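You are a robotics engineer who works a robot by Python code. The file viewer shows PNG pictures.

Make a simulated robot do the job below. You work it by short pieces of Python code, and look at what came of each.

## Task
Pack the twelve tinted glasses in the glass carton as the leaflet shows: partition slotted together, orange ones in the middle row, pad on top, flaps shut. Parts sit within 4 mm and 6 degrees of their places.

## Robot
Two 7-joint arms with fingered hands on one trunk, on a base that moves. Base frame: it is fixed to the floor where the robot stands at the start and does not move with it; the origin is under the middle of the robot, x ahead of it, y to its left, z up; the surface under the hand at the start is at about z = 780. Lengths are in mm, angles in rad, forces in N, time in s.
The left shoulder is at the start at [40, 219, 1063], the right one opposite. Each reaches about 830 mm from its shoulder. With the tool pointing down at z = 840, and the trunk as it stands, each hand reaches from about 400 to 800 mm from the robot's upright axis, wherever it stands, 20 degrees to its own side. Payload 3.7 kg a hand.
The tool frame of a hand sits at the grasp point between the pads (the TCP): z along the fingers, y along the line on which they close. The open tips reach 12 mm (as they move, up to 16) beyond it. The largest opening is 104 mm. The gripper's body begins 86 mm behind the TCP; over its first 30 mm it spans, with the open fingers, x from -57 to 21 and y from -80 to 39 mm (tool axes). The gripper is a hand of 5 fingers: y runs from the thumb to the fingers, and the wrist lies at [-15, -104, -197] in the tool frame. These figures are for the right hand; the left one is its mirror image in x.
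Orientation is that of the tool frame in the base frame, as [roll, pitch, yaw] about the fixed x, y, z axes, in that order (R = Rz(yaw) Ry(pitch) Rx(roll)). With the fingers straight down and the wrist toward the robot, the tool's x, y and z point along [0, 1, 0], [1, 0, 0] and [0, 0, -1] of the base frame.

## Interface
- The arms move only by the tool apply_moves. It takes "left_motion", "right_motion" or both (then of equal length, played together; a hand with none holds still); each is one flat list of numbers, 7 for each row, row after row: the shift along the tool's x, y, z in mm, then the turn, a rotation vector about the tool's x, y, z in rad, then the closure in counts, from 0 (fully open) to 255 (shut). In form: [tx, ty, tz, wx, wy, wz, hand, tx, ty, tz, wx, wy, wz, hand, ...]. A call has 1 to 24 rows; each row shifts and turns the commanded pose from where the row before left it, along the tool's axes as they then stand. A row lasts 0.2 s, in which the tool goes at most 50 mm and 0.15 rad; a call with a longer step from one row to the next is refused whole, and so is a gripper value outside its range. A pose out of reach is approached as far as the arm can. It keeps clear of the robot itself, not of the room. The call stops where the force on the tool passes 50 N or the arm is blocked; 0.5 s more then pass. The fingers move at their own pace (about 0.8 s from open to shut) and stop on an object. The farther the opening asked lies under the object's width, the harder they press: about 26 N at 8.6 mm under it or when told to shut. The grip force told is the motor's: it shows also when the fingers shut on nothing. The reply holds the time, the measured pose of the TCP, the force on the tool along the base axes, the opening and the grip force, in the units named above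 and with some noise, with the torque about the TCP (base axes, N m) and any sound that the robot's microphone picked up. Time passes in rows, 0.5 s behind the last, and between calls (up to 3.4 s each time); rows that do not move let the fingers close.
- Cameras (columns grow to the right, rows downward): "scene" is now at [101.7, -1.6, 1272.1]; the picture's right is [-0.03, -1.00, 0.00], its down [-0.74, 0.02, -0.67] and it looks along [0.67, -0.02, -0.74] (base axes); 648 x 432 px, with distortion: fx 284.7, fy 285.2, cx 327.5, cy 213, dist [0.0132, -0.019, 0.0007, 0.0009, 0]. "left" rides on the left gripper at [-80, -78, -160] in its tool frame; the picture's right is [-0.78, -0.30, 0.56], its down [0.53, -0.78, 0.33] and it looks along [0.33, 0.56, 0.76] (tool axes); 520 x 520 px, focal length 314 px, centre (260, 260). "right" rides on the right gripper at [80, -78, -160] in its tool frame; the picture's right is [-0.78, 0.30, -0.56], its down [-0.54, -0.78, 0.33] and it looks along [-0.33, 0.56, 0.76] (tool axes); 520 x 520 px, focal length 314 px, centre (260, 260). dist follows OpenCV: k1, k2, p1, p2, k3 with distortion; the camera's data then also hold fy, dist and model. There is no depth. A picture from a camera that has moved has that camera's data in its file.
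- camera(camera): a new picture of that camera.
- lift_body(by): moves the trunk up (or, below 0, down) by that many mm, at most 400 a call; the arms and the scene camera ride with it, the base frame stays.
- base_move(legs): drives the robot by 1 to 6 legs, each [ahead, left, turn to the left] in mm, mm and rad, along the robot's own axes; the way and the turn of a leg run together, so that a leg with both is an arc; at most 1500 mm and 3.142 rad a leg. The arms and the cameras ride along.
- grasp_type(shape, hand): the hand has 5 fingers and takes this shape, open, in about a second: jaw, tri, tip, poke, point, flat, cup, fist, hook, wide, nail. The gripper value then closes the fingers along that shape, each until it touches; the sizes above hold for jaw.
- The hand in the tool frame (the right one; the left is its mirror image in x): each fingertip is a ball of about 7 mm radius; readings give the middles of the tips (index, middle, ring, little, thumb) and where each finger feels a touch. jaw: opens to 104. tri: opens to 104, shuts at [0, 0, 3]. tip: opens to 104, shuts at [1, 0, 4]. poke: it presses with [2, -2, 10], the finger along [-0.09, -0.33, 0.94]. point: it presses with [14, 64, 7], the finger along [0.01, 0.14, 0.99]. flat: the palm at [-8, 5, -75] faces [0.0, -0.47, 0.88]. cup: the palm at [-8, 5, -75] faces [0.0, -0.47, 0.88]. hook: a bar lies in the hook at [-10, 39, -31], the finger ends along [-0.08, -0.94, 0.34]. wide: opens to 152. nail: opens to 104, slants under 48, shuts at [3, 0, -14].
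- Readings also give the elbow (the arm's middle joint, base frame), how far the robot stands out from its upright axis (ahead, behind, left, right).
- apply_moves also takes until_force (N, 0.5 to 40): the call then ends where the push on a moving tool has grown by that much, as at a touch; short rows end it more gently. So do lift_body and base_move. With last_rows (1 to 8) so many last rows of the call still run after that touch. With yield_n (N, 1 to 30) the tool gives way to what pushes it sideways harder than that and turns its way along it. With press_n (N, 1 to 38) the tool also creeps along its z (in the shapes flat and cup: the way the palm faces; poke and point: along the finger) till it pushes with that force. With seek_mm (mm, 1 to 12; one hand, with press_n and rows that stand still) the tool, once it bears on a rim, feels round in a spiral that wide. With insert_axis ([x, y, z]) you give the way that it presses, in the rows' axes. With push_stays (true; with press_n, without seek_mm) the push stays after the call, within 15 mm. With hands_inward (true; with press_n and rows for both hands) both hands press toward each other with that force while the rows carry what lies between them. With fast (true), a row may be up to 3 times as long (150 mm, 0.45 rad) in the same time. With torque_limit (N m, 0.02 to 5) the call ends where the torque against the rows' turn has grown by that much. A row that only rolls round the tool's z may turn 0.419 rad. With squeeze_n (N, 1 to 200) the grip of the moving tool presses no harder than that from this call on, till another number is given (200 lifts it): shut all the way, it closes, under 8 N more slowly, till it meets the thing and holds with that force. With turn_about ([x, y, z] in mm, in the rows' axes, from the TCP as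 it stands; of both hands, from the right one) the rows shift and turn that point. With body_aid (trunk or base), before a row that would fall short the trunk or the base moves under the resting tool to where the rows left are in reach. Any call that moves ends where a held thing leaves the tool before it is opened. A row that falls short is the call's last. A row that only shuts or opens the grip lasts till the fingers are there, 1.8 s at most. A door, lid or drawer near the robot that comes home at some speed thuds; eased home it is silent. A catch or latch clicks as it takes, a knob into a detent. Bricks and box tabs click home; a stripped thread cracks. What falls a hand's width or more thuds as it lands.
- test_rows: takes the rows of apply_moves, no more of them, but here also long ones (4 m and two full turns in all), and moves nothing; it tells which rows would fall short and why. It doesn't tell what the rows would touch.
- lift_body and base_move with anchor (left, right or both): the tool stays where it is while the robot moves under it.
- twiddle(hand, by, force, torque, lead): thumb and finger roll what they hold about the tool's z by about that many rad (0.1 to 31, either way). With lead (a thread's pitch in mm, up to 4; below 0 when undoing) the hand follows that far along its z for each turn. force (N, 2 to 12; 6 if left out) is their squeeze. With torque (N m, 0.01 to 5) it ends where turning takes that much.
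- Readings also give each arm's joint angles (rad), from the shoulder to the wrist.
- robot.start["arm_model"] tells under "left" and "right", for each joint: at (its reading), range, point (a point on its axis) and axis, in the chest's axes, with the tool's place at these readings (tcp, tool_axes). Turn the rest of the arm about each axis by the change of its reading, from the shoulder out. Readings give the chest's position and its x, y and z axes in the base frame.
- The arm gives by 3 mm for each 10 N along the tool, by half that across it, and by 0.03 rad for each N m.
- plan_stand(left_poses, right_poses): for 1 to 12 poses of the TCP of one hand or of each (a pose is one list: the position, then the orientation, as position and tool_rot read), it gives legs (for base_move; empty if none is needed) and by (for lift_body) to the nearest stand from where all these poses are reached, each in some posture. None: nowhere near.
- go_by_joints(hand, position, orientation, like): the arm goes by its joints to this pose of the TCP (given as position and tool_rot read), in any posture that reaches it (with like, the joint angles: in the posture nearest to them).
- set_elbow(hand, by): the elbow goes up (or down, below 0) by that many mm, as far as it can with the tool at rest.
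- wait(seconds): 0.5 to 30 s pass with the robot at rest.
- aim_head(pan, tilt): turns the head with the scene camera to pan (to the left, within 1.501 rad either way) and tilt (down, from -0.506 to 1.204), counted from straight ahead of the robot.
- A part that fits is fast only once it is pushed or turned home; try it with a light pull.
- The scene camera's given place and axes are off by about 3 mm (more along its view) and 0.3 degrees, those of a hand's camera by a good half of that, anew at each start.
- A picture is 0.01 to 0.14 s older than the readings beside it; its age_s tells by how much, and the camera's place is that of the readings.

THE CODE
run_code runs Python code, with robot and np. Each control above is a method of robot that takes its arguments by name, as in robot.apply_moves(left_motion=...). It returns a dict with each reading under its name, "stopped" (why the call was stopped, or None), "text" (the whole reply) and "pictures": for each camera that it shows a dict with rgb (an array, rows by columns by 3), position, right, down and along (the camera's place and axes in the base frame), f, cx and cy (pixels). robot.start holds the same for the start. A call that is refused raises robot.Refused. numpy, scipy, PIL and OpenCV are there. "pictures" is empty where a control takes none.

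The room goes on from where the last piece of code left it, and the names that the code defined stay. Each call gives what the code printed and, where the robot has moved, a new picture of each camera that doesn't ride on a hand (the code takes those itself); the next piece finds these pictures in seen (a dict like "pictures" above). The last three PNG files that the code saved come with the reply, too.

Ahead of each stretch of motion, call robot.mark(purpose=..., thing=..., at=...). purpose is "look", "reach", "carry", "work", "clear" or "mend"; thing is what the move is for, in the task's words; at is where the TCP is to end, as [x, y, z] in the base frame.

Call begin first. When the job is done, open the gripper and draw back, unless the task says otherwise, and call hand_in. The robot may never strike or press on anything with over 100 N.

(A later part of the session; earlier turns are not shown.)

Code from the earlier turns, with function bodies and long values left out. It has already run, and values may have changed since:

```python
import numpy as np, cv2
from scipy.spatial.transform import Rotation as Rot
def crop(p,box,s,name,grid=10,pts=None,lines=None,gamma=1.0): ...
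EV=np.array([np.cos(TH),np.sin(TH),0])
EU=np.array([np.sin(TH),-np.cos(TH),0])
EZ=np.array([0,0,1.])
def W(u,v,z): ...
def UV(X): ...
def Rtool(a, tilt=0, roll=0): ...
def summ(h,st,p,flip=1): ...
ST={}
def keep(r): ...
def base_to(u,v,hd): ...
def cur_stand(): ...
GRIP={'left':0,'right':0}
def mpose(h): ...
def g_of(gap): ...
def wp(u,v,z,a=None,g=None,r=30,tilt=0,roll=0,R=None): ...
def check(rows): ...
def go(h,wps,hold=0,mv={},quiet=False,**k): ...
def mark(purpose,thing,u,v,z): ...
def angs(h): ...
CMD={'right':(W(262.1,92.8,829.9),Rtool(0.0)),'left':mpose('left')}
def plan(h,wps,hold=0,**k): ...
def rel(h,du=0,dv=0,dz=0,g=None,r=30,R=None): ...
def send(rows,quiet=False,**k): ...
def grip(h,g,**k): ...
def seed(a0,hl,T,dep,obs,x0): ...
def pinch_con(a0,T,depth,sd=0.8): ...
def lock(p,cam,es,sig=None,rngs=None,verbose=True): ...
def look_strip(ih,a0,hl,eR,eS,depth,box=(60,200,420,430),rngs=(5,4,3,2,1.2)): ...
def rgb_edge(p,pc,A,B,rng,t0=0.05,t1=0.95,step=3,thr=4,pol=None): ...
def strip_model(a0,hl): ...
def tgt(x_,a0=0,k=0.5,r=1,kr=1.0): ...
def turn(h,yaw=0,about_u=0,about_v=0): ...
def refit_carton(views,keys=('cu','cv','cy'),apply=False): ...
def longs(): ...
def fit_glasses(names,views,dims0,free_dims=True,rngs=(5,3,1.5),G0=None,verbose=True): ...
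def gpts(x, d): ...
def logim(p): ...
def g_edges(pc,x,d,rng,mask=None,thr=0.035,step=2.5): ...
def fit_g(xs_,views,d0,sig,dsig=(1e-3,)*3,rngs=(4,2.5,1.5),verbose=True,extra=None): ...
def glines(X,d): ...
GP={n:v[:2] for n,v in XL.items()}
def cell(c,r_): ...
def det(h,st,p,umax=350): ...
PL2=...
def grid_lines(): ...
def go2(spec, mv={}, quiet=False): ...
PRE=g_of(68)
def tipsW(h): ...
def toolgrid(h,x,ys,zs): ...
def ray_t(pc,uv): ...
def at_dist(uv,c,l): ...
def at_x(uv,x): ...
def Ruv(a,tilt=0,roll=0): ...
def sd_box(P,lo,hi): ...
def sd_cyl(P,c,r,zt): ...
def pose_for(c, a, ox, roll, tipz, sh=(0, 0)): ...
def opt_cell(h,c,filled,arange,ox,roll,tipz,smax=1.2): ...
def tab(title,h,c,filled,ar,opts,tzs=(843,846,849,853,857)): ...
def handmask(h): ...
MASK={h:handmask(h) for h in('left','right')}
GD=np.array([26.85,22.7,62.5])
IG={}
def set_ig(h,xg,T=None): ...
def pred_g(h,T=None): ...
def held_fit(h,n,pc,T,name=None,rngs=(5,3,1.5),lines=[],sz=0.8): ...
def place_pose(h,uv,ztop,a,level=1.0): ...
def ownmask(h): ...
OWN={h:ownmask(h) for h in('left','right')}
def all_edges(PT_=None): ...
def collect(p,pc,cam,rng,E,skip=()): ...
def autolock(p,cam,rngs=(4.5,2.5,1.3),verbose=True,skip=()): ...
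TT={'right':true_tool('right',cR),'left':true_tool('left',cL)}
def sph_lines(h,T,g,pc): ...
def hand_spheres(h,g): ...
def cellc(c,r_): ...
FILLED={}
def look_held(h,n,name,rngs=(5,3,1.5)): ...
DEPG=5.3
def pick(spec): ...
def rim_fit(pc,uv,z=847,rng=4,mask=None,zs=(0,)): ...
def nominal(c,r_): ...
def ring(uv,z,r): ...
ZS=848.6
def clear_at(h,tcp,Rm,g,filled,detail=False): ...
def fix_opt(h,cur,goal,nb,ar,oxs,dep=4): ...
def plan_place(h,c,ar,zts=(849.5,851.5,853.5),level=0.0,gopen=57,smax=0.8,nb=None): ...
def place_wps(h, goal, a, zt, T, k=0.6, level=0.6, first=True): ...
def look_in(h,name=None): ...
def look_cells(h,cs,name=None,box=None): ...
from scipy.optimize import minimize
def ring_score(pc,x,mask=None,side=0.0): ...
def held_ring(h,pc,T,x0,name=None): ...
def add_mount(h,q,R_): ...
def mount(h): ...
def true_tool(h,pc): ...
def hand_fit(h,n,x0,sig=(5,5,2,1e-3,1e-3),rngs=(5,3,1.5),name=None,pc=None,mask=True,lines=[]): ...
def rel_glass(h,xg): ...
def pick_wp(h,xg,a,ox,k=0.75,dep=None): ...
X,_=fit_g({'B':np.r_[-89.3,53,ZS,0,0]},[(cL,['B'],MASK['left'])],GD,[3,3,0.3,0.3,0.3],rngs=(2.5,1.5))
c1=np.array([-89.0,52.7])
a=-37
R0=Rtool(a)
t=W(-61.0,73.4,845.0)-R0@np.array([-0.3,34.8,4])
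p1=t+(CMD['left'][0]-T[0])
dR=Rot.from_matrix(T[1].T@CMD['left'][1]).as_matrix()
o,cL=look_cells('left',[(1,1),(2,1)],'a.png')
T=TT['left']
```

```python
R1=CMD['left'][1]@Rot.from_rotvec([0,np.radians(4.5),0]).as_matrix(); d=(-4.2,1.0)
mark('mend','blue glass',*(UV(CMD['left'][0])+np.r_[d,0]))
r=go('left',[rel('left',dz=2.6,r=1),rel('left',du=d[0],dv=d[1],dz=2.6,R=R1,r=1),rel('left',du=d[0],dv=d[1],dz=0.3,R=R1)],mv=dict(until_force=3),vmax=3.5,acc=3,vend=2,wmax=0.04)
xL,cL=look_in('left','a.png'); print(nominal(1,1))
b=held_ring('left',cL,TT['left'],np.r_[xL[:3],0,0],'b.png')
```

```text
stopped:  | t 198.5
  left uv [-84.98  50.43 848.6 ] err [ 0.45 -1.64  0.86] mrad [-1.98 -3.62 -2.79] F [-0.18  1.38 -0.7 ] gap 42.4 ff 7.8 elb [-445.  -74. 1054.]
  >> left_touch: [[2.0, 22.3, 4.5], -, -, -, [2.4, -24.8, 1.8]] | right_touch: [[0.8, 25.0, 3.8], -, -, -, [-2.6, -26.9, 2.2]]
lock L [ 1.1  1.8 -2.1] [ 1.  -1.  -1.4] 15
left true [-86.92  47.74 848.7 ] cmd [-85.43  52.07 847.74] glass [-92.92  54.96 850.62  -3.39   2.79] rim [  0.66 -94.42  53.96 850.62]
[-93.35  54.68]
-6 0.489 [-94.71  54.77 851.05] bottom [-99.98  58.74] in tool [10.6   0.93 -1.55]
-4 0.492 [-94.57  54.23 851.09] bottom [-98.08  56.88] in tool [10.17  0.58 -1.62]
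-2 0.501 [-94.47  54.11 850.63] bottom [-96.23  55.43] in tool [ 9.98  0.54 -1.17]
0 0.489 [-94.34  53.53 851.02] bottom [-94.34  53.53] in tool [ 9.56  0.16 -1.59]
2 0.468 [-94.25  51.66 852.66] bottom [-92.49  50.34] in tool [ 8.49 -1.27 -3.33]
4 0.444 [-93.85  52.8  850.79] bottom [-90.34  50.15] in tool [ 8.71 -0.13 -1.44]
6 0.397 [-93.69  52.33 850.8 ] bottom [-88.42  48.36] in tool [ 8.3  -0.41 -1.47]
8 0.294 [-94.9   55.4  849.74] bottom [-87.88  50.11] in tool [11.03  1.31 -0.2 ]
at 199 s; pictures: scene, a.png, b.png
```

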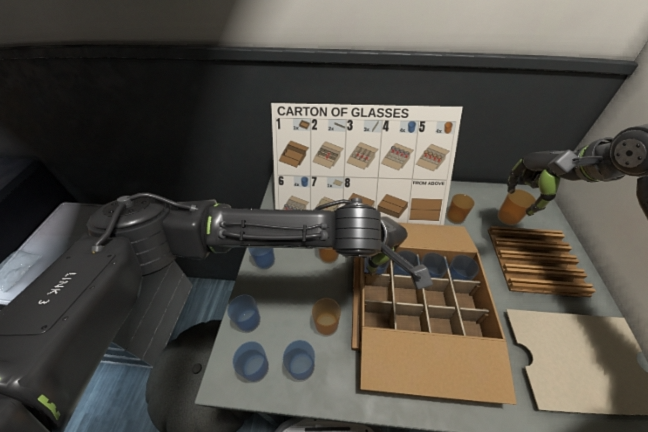

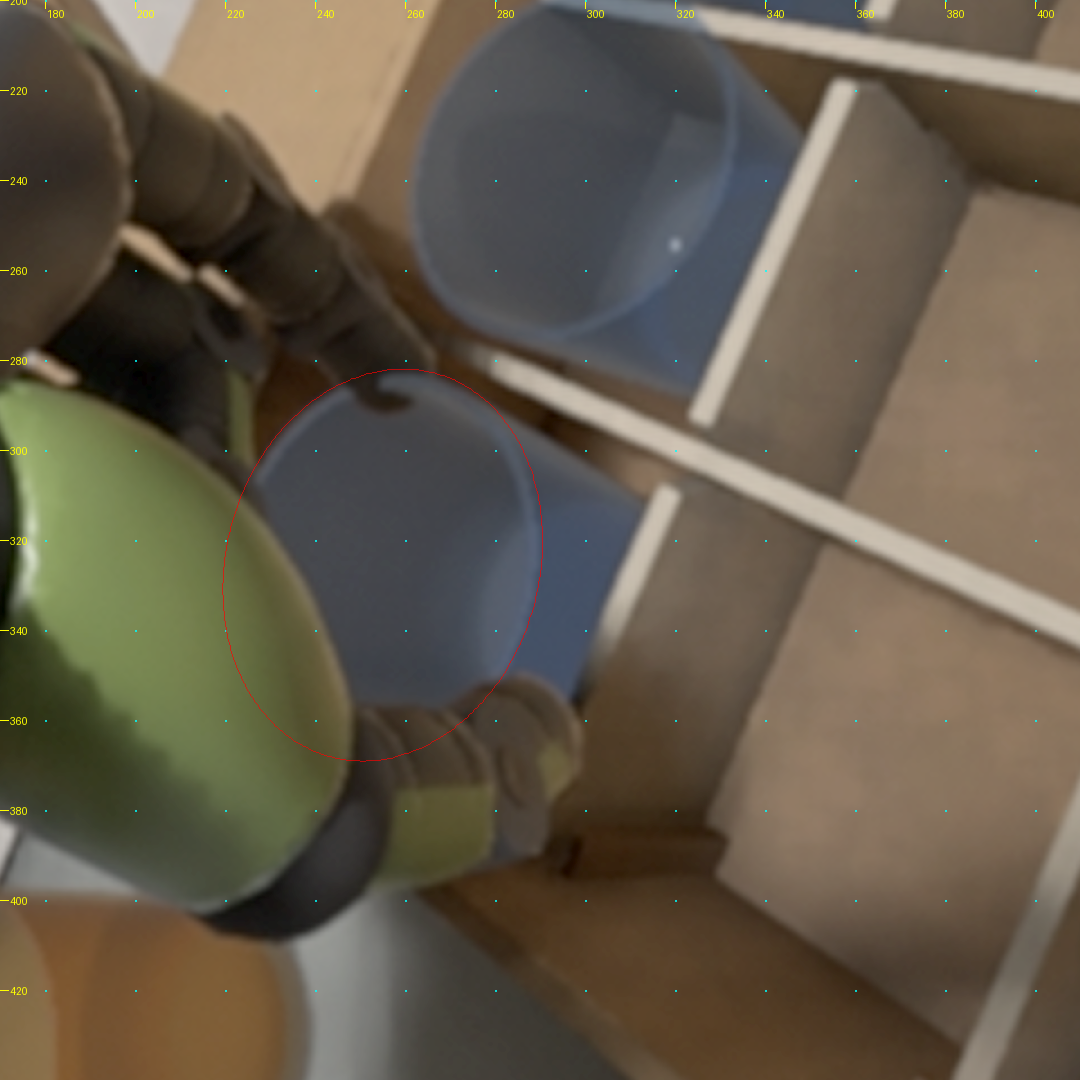

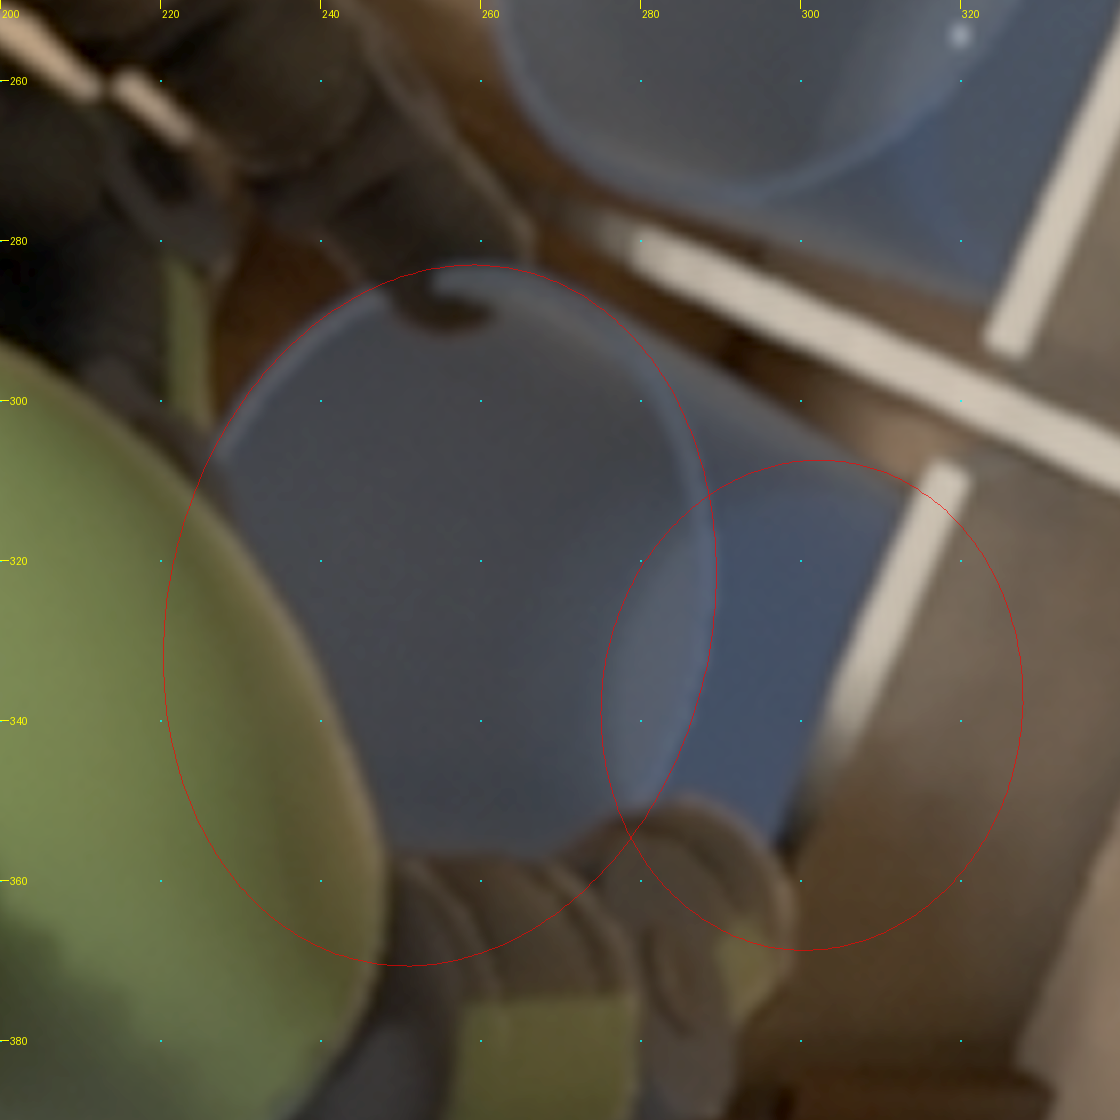

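```python
r=go('left',[rel('left',du=0.7,dv=-0.2,dz=-1.8)],mv=dict(until_force=2.5),vmax=2,acc=2)
mark('clear','blue glass',*UV(CMD['left'][0]+45*EZ))
r=grip('left',g_of(52))
r=go('left',[rel('left',du=0.3,dv=-0.8,dz=22,r=8),wp(-100,50,900,a=-38,g=g_of(62))],acc=8)
o,cL=look_cells('left',[(1,1),(2,1),(3,1),(4,1)],'a.png',box=(200,60,480,440))
for st in[(-165,-475,2,90),(-185,-470,2,90),(-185,-460,0,90),(-200,-460,0,90),(-200,-470,4,90)]:
    print(st); 
    for p in[(*nominal(4,2),925,28),(*nominal(3,2),925,45),(*GP['O3'],841,0)]: print('   R',summ('right',st,p,-1))
    print('   L',' '.join(det('left',st,p) for p in PL2))
```

```text
stopped:  | t 199.3
  left uv [-85.12  50.67 846.5 ] err [-0.4  -1.2   0.56] mrad [-1.98 -3.62 -2.79] F [-0.07 -0.29  0.1 ] gap 42.4 ff 8.3 elb [-440.  -75. 1053.]
  >> left_touch: [[1.8, 23.1, 4.1], -, -, -, [1.7, -25.4, 1.9]] | right_touch: [[1.6, 25.0, 3.7], -, -, -, [-2.2, -27.0, 3.1]]
stopped:  | t 200.6
  left uv [-83.77  48.19 846.6 ] err [ 0.96 -3.68  0.66] mrad [-1.98 -3.62 -2.79] F [-0.34 -2.28  0.  ] gap 49.9 ff 0.1 elb [-440.  -75. 1053.]
  >> left_mean force: [-0.8, 0.15, 0.24] | left_touch: [[1.3, 42.6, -7.0], -, -, -, -] | right_mean force: [-0.1, -0.08, -0.72] | right_touch: [[0.7, 24.7, 4.0], -, -, -, [-1.8, -26.9, 2.8]]
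stopped:  | t 202.1
  left uv [-100.78   47.13  900.6 ] err [-0.78 -2.87  0.6 ] mrad [-2.62 -4.3  -6.19] F [-0.34  0.29 -0.1 ] gap 61.3 ff 0.1 elb [-470.  -75. 1076.]
  >> right_touch: [[0.5, 24.8, 3.9], -, -, -, [-1.8, -27.0, 3.0]]
lock L [ 0.5  2.  -2.6] [-0.3 -2.2 -0.3] 15
left true [-102.61   44.36  900.67] cmd [-100.   50.  900.]
(1, 1) score 0.681 at [-95.5  54.5] off [-2.15 -0.18]
(2, 1) score 0.363 at [-31.68  54.3 ] off [ 2.38 -0.5 ]
(3, 1) score 0.504 at [24.5  53.41] off [-0.75 -1.5 ]
(4, 1) score 0.725 at [84.45 53.17] off [-0.1  -1.85]
(-165, -475, 2, 90)
   R psi 9..111 best 48 m0.47j4 elb u 138..346 z 890..1224
   R psi 12..120 best 51 m0.52j4 elb u 132..326 z 897..1257
   R psi -30..141 best 15 m0.64j4 elb u 55..178 z 1013..1155
   L 0.81j2 0.47j4 0.40j4 0.62j2 0.49j2 0.63j2
(-185, -470, 2, 90)
   R psi 12..108 best 48 m0.47j4 elb u 139..332 z 893..1212
   R psi 12..117 best 51 m0.51j4 elb u 121..315 z 897..1246
   R psi -30..141 best 12 m0.66j4 elb u 44..171 z 1010..1157
   L 0.77j2 0.48j4 0.41j4 0.56j2 0.43j2 0.57j2
(-185, -460, 0, 90)
   R psi 12..111 best 48 m0.46j4 elb u 140..334 z 892..1224
   R psi 12..117 best 48 m0.50j4 elb u 122..317 z 896..1247
   R psi -30..141 best 24 m0.69j4 elb u 42..176 z 1005..1160
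   L 0.84j2 0.42j4 0.34j4 0.61j2 0.48j2 0.61j2
(-200, -460, 0, 90)
   R psi 12..108 best 48 m0.48j4 elb u 132..322 z 893..1212
   R psi 15..117 best 51 m0.52j4 elb u 126..307 z 900..1246
   R psi -30..141 best 15 m0.65j4 elb u 37..163 z 1010..1157
   L 0.80j2 0.44j4 0.37j4 0.56j2 0.43j2 0.57j2
(-200, -470, 4, 90)
   R psi 12..102 best 48 m0.47j4 elb u 130..321 z 892..1187
   R psi 15..111 best 48 m0.50j4 elb u 125..306 z 898..1223
   R psi -30..138 best 12 m0.70j4 elb u 32..169 z 1003..1159
   L 0.67j2 0.53j4 0.46j4 0.48j2 0.34j2 0.48j2
at 202 s; pictures: scene, a.png
```

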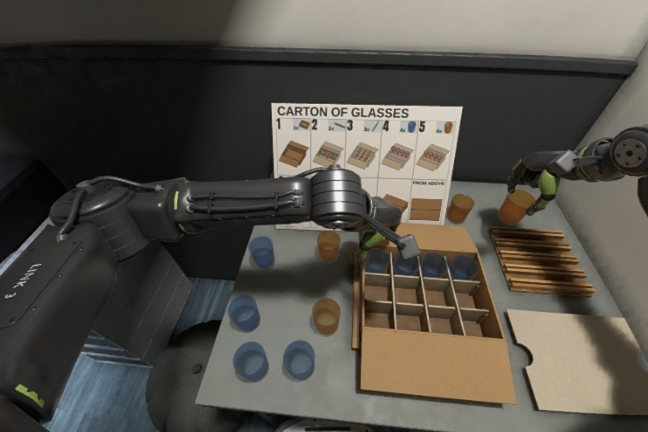

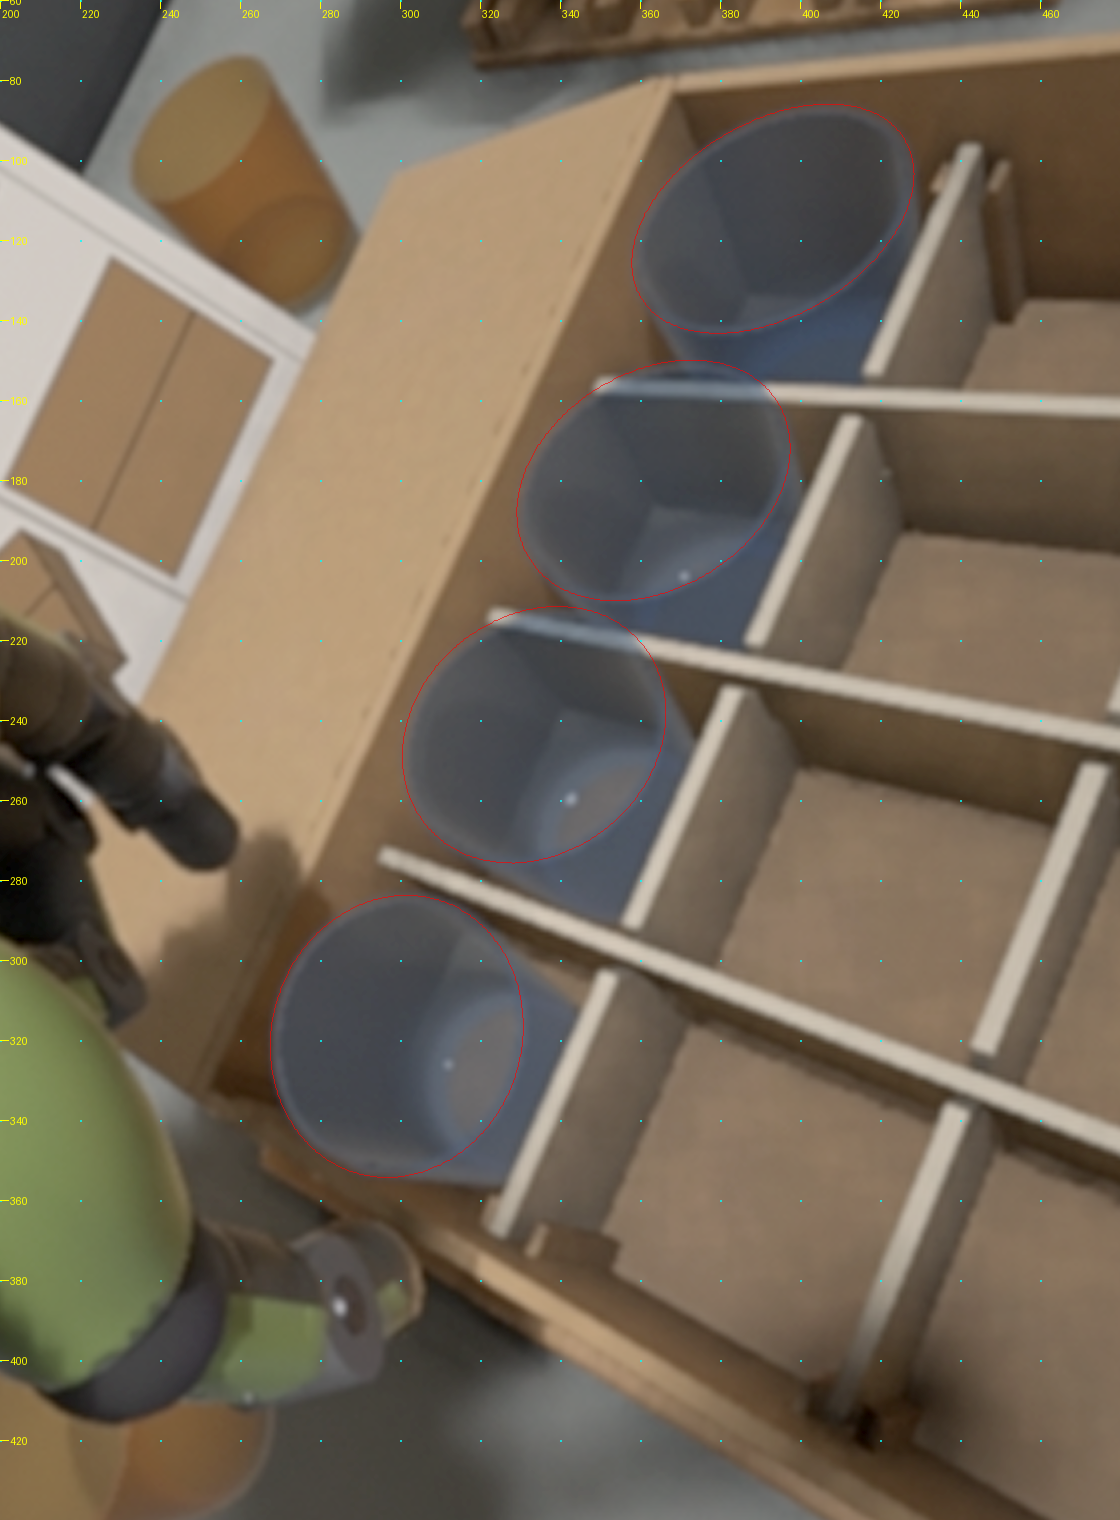

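```python
import inspect
FILLED[(1,1)]=(-95.3,54.5)
print(FILLED)
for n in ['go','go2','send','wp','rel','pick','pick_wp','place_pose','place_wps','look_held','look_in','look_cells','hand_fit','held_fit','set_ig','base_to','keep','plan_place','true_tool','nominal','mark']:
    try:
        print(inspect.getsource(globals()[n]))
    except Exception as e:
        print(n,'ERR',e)
```

```text
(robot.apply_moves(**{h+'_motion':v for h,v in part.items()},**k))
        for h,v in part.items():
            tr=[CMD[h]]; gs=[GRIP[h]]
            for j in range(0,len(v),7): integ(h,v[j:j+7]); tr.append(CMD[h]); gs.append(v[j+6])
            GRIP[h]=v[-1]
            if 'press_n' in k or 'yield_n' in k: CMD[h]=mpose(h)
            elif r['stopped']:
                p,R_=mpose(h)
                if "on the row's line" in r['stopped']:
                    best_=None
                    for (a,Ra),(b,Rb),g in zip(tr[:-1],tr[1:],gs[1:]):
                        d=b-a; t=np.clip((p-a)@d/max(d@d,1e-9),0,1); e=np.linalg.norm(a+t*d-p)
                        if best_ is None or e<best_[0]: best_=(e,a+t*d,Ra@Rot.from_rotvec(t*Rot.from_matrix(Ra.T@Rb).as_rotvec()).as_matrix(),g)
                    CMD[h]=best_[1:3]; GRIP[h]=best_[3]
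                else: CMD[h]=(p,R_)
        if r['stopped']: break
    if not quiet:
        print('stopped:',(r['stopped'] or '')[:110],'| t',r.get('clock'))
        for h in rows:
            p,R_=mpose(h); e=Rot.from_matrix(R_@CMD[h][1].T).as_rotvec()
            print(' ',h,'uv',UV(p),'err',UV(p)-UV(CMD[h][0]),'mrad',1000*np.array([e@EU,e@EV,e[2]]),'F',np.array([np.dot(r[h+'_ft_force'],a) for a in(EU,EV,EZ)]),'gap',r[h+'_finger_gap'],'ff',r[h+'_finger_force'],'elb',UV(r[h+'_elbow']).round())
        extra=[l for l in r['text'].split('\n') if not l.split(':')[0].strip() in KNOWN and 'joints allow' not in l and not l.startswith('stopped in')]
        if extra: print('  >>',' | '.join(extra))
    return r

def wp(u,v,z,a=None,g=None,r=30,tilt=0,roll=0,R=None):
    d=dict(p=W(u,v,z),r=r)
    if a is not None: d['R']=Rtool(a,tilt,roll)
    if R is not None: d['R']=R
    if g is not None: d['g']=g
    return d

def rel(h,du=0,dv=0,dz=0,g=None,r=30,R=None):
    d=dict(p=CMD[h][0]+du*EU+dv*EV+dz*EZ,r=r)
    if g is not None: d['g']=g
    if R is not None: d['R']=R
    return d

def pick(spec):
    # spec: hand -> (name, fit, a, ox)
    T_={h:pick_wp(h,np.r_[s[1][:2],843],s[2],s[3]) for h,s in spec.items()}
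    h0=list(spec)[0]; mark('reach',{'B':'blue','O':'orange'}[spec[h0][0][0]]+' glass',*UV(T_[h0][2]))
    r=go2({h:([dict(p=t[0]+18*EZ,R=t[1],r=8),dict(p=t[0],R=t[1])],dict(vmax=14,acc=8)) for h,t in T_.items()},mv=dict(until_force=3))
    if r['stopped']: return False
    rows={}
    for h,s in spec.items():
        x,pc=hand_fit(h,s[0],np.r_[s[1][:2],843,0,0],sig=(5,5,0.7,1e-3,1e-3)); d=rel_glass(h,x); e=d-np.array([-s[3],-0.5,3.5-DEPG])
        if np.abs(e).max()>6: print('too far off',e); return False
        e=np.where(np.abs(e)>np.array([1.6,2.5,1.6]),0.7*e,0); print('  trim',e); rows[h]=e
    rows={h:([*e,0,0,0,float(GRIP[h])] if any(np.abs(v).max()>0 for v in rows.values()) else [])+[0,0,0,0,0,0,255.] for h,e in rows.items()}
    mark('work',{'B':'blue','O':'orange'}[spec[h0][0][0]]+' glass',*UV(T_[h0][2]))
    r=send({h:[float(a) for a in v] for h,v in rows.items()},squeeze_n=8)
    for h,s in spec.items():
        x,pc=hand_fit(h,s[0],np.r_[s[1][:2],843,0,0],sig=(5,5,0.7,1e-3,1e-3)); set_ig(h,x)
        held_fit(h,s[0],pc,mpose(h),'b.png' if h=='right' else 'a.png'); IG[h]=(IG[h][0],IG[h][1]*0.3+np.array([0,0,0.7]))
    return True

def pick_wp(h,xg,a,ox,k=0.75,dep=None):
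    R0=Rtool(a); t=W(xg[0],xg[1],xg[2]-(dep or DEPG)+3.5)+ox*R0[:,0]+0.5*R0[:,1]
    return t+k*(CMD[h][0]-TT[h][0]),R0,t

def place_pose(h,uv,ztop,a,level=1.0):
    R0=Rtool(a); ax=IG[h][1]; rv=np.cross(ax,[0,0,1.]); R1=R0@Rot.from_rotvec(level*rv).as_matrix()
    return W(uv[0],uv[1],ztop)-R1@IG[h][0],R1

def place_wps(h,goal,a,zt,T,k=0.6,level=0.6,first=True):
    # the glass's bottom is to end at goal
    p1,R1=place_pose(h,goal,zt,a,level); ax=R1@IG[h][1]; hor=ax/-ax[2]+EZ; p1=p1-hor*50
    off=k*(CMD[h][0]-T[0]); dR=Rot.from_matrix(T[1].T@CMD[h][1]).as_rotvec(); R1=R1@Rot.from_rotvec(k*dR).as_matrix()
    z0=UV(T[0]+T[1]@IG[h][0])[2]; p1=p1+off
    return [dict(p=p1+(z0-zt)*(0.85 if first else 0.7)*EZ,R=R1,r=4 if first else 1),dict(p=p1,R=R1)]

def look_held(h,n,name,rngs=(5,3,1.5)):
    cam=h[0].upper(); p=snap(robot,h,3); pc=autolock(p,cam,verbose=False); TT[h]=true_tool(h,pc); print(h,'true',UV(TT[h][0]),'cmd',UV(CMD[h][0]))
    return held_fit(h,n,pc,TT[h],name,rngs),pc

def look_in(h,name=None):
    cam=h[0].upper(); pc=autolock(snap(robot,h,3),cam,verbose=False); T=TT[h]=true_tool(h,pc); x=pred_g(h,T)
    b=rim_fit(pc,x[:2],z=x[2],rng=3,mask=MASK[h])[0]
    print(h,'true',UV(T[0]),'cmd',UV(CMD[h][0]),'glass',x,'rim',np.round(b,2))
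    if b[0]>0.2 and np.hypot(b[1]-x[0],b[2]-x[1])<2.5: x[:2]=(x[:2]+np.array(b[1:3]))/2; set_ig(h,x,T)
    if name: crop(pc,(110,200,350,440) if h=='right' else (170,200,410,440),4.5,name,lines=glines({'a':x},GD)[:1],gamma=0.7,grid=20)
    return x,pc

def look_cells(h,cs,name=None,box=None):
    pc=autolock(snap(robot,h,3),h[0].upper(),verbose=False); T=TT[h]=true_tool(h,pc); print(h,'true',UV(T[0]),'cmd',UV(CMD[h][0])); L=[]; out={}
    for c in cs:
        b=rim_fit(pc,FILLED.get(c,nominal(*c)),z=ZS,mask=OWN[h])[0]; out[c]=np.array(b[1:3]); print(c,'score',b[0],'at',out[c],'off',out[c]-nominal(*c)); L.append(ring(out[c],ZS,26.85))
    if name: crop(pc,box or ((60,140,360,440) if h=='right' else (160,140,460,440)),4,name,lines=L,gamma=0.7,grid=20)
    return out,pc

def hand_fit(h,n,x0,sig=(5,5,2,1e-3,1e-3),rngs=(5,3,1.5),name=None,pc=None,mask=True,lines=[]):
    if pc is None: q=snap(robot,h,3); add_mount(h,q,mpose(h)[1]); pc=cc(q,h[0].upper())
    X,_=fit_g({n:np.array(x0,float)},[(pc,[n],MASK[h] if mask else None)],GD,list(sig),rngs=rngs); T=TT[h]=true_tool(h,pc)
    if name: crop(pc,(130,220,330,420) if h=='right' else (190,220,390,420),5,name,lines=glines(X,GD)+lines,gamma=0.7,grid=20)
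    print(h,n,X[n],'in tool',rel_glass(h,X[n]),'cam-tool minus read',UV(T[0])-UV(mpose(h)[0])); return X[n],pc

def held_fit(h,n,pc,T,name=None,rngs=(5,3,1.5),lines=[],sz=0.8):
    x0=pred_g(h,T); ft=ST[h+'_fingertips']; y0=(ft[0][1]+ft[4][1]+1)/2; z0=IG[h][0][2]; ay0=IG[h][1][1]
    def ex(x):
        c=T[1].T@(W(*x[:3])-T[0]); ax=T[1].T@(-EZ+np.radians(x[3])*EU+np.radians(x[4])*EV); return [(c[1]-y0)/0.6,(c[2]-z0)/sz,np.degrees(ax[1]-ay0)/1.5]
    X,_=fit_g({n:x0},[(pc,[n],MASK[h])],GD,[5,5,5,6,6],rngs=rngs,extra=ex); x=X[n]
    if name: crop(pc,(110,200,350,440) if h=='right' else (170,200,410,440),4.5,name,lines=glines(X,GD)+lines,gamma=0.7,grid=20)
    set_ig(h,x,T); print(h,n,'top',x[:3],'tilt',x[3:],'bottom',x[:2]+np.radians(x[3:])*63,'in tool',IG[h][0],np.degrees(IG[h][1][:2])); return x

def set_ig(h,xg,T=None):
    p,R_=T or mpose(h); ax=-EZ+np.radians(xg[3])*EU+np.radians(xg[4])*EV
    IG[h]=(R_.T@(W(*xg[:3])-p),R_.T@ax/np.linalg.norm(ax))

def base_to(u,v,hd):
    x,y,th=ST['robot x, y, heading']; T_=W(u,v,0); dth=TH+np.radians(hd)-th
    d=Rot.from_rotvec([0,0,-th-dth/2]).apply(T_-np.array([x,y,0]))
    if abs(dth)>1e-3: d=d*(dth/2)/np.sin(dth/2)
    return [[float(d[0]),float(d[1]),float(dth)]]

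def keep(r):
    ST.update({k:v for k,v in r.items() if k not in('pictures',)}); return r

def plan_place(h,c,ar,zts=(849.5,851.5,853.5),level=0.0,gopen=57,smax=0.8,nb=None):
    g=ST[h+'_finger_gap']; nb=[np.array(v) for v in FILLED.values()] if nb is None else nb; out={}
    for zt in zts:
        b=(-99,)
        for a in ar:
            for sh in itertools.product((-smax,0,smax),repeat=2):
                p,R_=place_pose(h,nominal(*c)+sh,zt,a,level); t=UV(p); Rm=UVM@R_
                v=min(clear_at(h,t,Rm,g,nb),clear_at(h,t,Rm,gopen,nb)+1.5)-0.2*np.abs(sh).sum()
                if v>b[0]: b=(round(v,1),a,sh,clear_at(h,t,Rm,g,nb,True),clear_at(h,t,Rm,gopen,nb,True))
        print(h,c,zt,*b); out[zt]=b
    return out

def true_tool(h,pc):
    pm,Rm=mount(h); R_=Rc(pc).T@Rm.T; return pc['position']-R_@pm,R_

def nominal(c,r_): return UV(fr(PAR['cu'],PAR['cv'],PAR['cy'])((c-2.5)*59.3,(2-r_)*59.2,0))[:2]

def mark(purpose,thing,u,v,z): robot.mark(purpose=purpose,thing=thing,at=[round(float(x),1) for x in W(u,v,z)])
at 202 s; pictures: none, as the robot has not moved
```

```python
print(FILLED)
print(cur_stand(), {h:UV(CMD[h][0]) for h in CMD}, GRIP, IG, DEPG, PRE)
```

```text
{(4, 1): array([84.2 , 52.92]), (1, 1): (-95.3, 54.5), (2, 1): array([-32.68,  54.3 ]), (3, 1): array([24.75, 53.16])}
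(np.float64(-156.0425559292521), np.float64(-387.3758133119132), np.float64(6.381635491039565), np.float64(90.20000000000005)) {'right': array([190., 170., 938.]), 'left': array([-100.,   50.,  900.])} {'left': 102.2463768115942, 'right': 255.0} {'right': (array([-1.92, -1.23, -2.73]), array([-0.,  0.,  1.])), 'left': (array([ 9.55,  1.31, -1.2 ]), array([0., 0., 1.]))} 5.3 87.46376811594202
at 202 s; pictures: none, as the robot has not moved
```

```python
from PIL import Image
p=robot.camera(camera='scene')['pictures']['scene']
Image.fromarray(p['rgb']).resize((1296,864),Image.BICUBIC).save('a.png')
print(GP)
print(ST['text'] if 'text' in ST else '')
```

```text
{'B1': array([-348.36,   70.94]), 'B2': array([-278.32,   83.7 ]), 'O1': array([-199.89,   99.84]), 'B3': array([-224.71,   16.57]), 'O2': array([-189.99,  -63.98]), 'B4': array([-347.58,  -70.96]), 'B5': array([-311.08, -154.41]), 'B6': array([-228.42, -144.73]), 'B7': array([136.5, 345. ]), 'O3': array([122.7, 249. ]), 'O4': array([226.6, 339. ]), 'B8': array([326.6, 276.5])}
clock: 202.1
left_position: [626.4, 112.1, 900.6]
left_tool_rot: [3.141, 0.005, 1.137]
left_ft_force: [0.2, 0.4, -0.1]
left_torque: [0.02, -0.01, -0.01]
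left_finger_gap: 61.3
left_finger_force: 0.1
left_shape: tip
left_fingertips: [[1.0, 38.0, 3.6], [9.4, -3.9, -48.4], [25.5, -6.8, -55.3], [37.0, -6.7, -62.7], [0.4, -39.3, 3.1]]
left_joint angles: [1.333, 0.241, -1.494, 1.848, 0.871, -1.21, 0.881]
left_elbow: [421.5, 442.8, 1076.1]
right_position: [813.3, -142.1, 936.3]
right_tool_rot: [3.14, -0.002, 2.07]
right_ft_force: [0.9, 0.3, -0.3]
right_torque: [0.03, -0.01, -0.02]
right_finger_gap: 45.8
right_finger_force: 7.9
right_shape: tip
right_fingertips: [[0.0, 28.8, 4.1], [-8.5, -2.3, -59.2], [-25.1, -5.4, -65.0], [-37.4, -5.5, -71.0], [-0.9, -32.2, 3.0]]
right_touch: [[0.5, 24.8, 3.9], -, -, -, [-1.8, -27.0, 3.0]]
right_joint angles: [0.548, 1.016, -0.197, 1.723, 1.058, -1.372, 0.099]
right_elbow: [499.3, -342.1, 1015.5]
left joints allow a turn about the tool's z of: [2.443, -2.269]
trunk travel left (down, up): [-388.0, 83.0]
robot x, y, heading: [191.0, 64.4, 0.347]
stands out: [564.0, 351.0, 327.0, 561.0]
chest position: [196.8, 64.2, 1151.3]
chest axes: [[0.9404, 0.3402, -0.0021], [-0.3402, 0.9404, 0.002], [0.0027, -0.0012, 1.0]]
head pan, tilt: [-0.024, 0.834]
at 202 s; pictures: a.png
```

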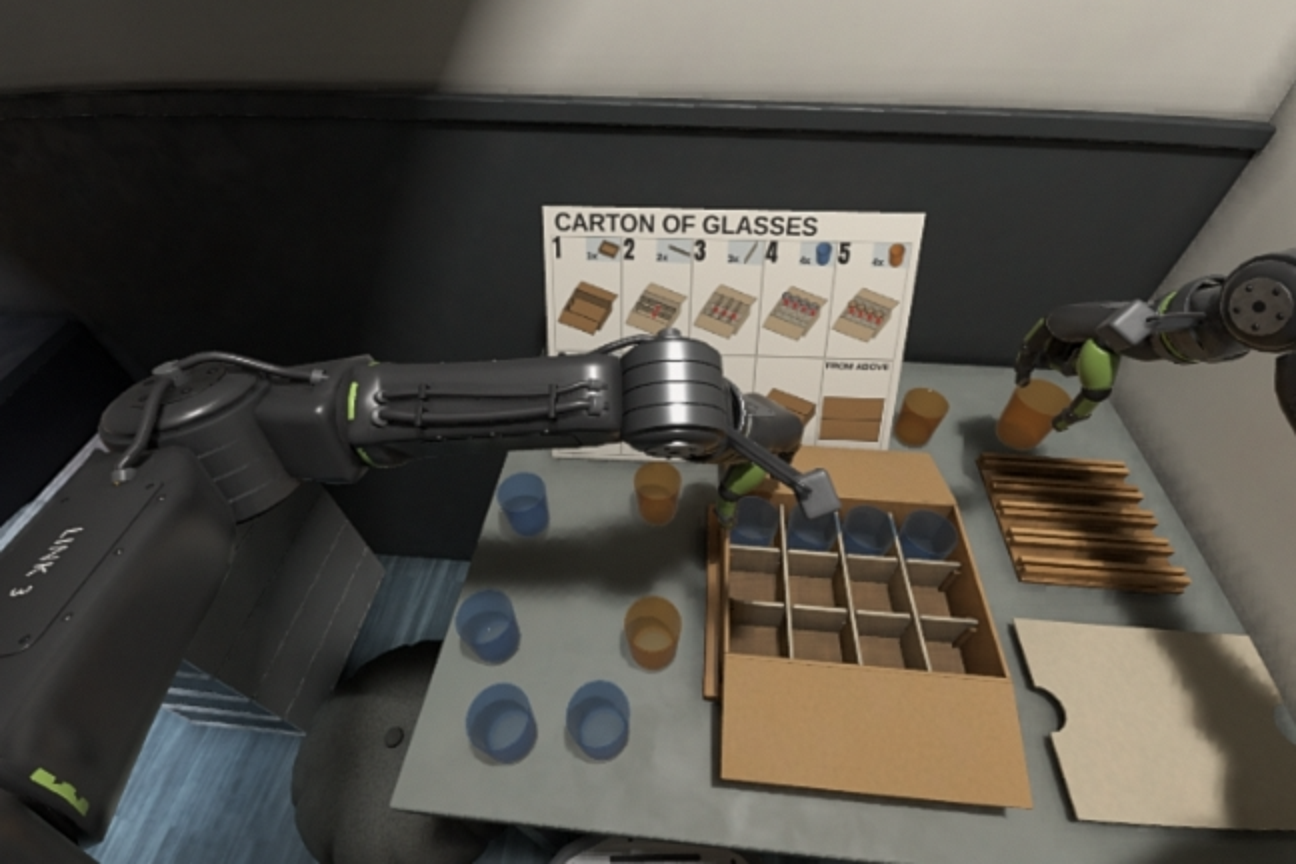

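```python
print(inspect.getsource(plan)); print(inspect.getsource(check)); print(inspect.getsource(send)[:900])
m={c:nominal(c,2) for c in (1,2,3,4)}
print(m)
for st in [(-156,-387,6.4,90),(-190,-468,2,90),(-180,-450,2,90),(-170,-440,4,90),(-190,-480,0,90)]:
    print(st)
    print('  R c4',[det('right',st,(*m[4],850,a)) for a in (20,28,36)],'c3',[det('right',st,(*m[3],850,a)) for a in (35,45,55)],'O3',[det('right',st,(*GP['O3'],840,a)) for a in (0,10,20)])
    print('  L c1',[det('left',st,(*m[1],850,a)) for a in (-20,-28,-36)],'c2',[det('left',st,(*m[2],850,a)) for a in (-35,-45,-55)],'O1',[det('left',st,(*GP['O1'],840,a)) for a in (-30,-40)],'O2',[det('left',st,(*GP['O2'],840,a)) for a in (-35,-45,-55)])
```

```text
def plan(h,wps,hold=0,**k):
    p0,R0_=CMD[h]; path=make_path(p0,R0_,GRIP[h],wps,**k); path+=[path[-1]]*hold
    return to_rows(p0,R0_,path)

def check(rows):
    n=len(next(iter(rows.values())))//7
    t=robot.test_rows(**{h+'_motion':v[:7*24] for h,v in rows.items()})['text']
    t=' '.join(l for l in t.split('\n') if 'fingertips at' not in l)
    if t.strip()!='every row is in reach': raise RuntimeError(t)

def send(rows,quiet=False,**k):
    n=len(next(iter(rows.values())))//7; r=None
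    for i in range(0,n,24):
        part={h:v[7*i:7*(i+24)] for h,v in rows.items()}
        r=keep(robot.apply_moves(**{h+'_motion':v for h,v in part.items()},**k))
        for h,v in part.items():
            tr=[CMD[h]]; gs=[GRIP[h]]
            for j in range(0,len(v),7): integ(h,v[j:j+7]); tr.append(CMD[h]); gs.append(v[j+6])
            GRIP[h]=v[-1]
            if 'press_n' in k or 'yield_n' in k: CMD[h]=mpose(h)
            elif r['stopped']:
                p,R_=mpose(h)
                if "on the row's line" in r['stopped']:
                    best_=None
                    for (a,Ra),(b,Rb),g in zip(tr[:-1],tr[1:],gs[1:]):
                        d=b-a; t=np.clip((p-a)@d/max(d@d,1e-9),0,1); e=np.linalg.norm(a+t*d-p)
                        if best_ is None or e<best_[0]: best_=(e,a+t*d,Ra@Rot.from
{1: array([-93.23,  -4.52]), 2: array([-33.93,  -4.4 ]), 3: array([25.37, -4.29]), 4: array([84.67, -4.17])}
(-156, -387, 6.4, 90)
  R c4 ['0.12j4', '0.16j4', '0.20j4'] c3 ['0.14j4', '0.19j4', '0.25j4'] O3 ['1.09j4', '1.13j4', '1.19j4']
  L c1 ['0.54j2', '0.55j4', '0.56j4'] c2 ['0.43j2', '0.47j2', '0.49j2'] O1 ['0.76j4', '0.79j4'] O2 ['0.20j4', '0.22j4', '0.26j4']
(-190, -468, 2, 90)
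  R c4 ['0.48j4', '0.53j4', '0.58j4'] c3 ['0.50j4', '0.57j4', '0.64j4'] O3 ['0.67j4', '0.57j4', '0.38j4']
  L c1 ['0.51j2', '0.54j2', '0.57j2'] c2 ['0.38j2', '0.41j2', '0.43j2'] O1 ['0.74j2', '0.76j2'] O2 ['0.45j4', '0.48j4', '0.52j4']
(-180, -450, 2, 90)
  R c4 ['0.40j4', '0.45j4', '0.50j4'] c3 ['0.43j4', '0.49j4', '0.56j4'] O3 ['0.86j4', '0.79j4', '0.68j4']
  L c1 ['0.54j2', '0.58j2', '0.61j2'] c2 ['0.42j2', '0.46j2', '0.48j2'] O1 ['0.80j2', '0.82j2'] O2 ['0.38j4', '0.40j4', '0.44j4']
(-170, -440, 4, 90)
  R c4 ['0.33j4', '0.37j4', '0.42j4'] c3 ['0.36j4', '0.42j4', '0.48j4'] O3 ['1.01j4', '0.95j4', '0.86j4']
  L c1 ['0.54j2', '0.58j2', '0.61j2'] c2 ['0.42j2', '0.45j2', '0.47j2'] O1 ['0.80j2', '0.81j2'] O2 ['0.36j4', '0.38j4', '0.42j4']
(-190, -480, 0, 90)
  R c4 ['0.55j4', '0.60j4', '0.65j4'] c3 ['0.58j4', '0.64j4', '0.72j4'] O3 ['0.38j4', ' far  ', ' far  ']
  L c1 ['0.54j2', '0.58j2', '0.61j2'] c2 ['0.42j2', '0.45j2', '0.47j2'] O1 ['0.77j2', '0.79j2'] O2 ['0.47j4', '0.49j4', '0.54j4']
at 202 s; pictures: none, as the robot has not moved
```

```python
legs=base_to(-190,-466,2); print(legs)
mark('carry','orange glass',198,62,936)
r=keep(robot.base_move(legs=legs)); print(r['stopped'])
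for h in CMD: CMD[h]=mpose(h)
print(cur_stand(),{h:(UV(CMD[h][0]),angs(h) if False else '') for h in CMD}, UV(ST['right_elbow']))
plan_place('right',(4,2),range(10,50,4))
```

```text
[[-75.9509131377093, 39.622030106402846, -0.07647396594087891]]
None
(np.float64(-189.30778414758825), np.float64(-463.82242600065183), np.float64(1.5687900119406517), np.float64(88.80000000000018)) {'right': (array([200.7 ,  60.21, 935.1 ]), ''), 'left': (array([-100.4 ,  -37.81,  900.2 ]), '')} [ 288.68 -301.11 1016.3 ]
right (4, 2) 849.5 1.0 30 (0, 0) {'wall': [38.2, 2.4], 'part': [1.6, 1.0], 'nb': [1.5, 50.9]} {'wall': [41.0, 0.1], 'part': [1.0, 1.0], 'nb': [-0.2, 56.2]}
right (4, 2) 851.5 2.1 30 (-0.8, -0.8) {'wall': [39.0, 3.7], 'part': [3.7, 3.0], 'nb': [2.9, 51.6]} {'wall': [41.8, 1.5], 'part': [3.0, 3.1], 'nb': [0.9, 56.8]}
right (4, 2) 853.5 2.1 30 (-0.8, -0.8) {'wall': [39.0, 4.3], 'part': [5.6, 5.0], 'nb': [3.3, 51.6]} {'wall': [41.8, 2.0], 'part': [5.0, 5.1], 'nb': [1.0, 56.8]}
at 204 s; pictures: scene
```

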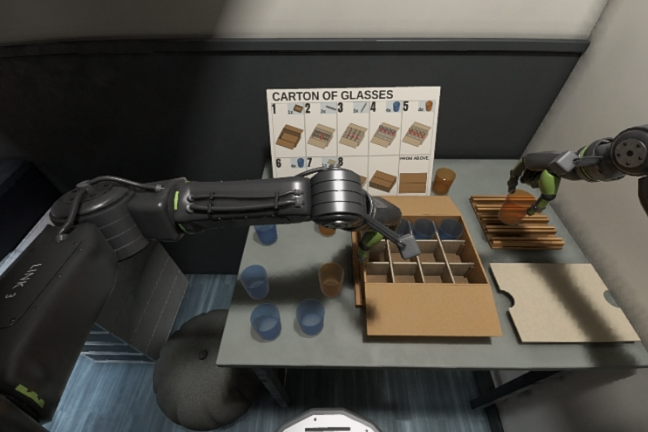

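```python
p1,R1=place_pose('right',nominal(4,2)+(-0.3,-0.3),924,30,1.0)
mark('carry','orange glass',*UV(p1))
r=go2({'right':([dict(p=p1+6*EZ+20*EU+10*EV,r=20),dict(p=p1,R=R1)],dict(vmax=34,wmax=0.10,acc=9)),
       'left':([wp(-185,80,900,r=25),wp(*(GP['O1']+(1,3)),878,a=-40,g=PRE)],dict(vmax=34,wmax=0.10,acc=9))})
x,pc=look_held('right','O4','b.png')
xo,pl=hand_fit('left','O1',np.r_[GP['O1'],843,0,0],sig=(5,5,1,1e-3,1e-3),name='a.png')
print(UV(TT['left'][0]),UV(CMD['left'][0]))
```

```text
rows 10
stopped:  | t 206.0
  right uv [ 81.54  -4.77 922.4 ] err [-0.54 -0.4   1.13] mrad [-2.3   2.15 -0.01] F [-0.25  0.68 -1.6 ] gap 45.8 ff 8.4 elb [ 288. -317. 1001.]
  left uv [-200.14  103.17  877.6 ] err [-1.26  0.34 -0.4 ] mrad [-5.32 -0.76  0.71] F [-0.77 -0.64 -0.4 ] gap 65.4 ff 0.1 elb [-518. -138. 1081.]
  >> right_touch: [[1.7, 25.1, 3.7], -, -, -, [-1.5, -27.8, 3.7]]
lock R [-2.3  1.3 -2.1] [ 1.7  2.3 -0.9] 17
right true [ 80.08  -6.42 922.42] cmd [ 82.08  -4.37 921.27]
 O4:-0.0/0.2(73)
right O4 top [ 80.11  -8.35 925.39] tilt [2.47 2.28] bottom [82.82 -5.84] in tool [ 0.95 -1.68 -2.97] [-3.37  0.68]
 O1:-0.1/0.3(97)
left O1 [-199.91   99.47  843.1    -0.     -0.  ] in tool [-3.61 -1.47 34.25] cam-tool minus read [-1.58 -0.11 -0.26]
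[-201.73  103.06  877.34] [-198.89  102.84  878.  ]
at 206 s; pictures: scene, b.png, a.png
```

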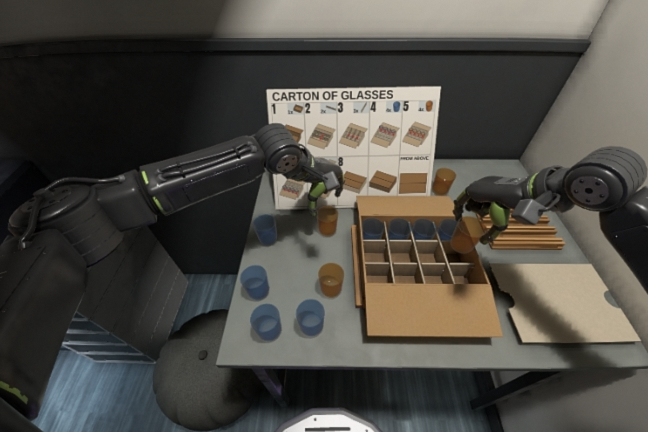

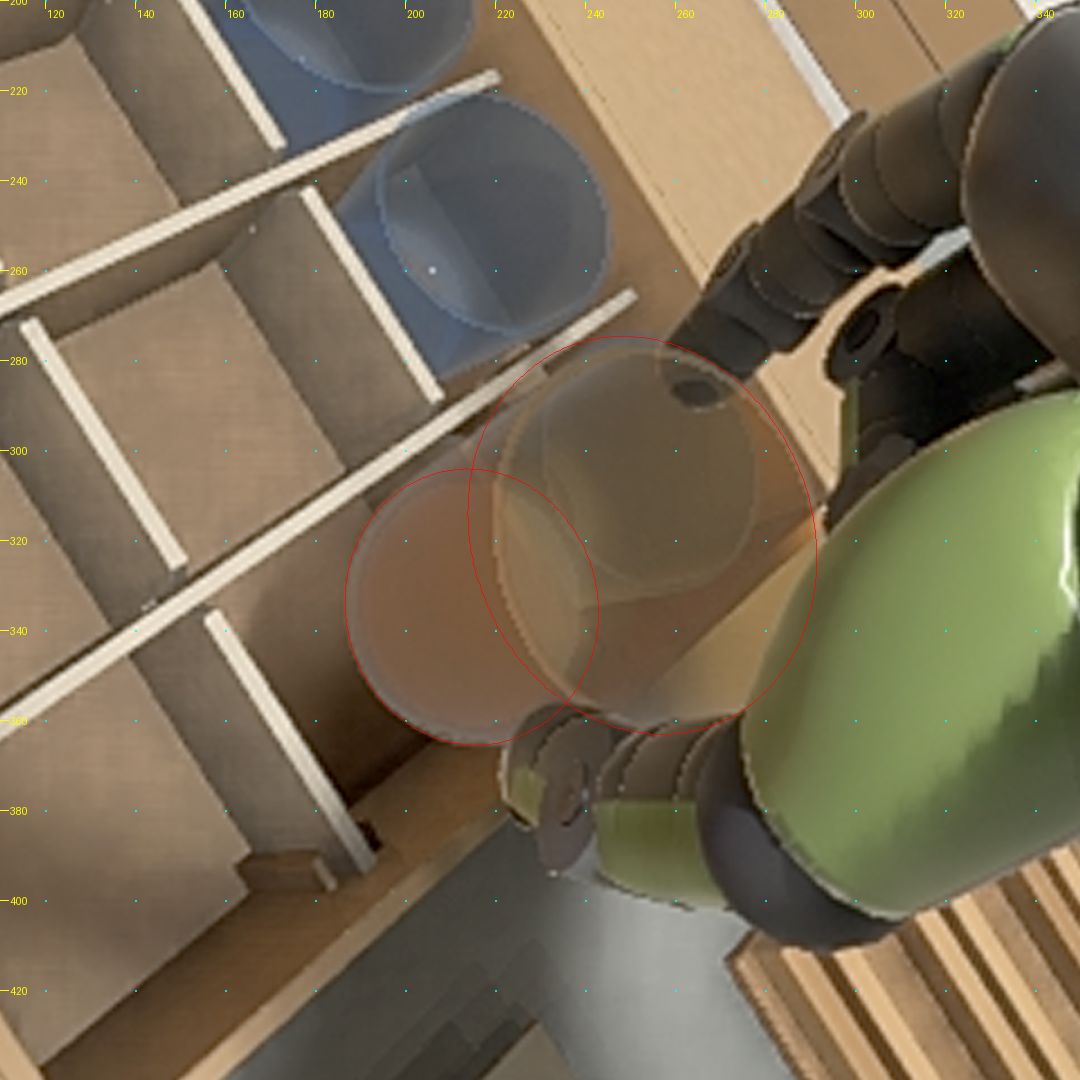

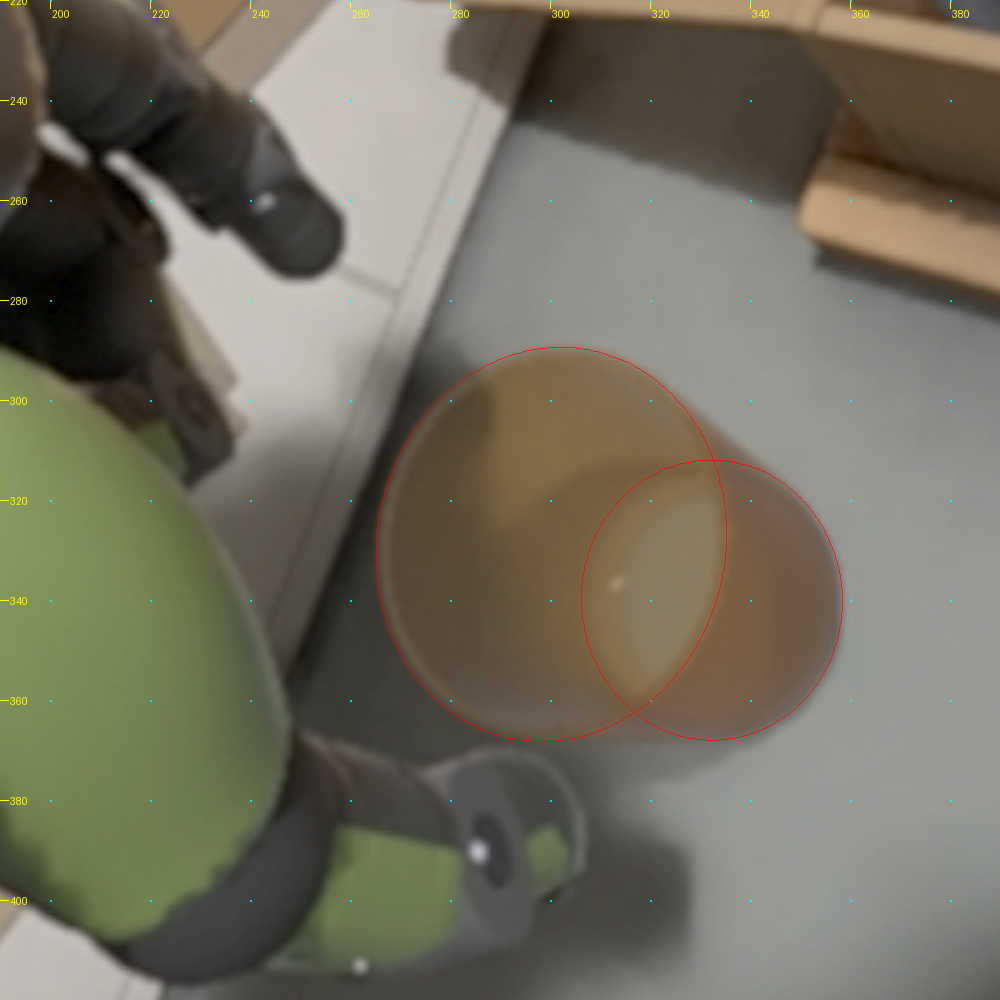

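```python
IG['right']=(np.array([-1.92,-1.23,-2.73]),np.array([0,0,1.]))
x=held_fit('right','O4',pc,TT['right'],'b.png',rngs=(2,1.5,1.2))
print(rim_fit(pc,x[:2],z=x[2],rng=3,mask=MASK['right'])[0])
```

```text
O4:-0.0/0.2(70)
right O4 top [ 82.11  -6.54 924.9 ] tilt [0.31 0.54] bottom [82.45 -5.95] in tool [-1.69 -1.12 -2.48] [-0.63  0.26]
(np.float64(0.549), np.float64(82.35834380617226), np.float64(-6.5386380309944645), np.float64(924.8968855417961))
at 206 s; pictures: b.png
```

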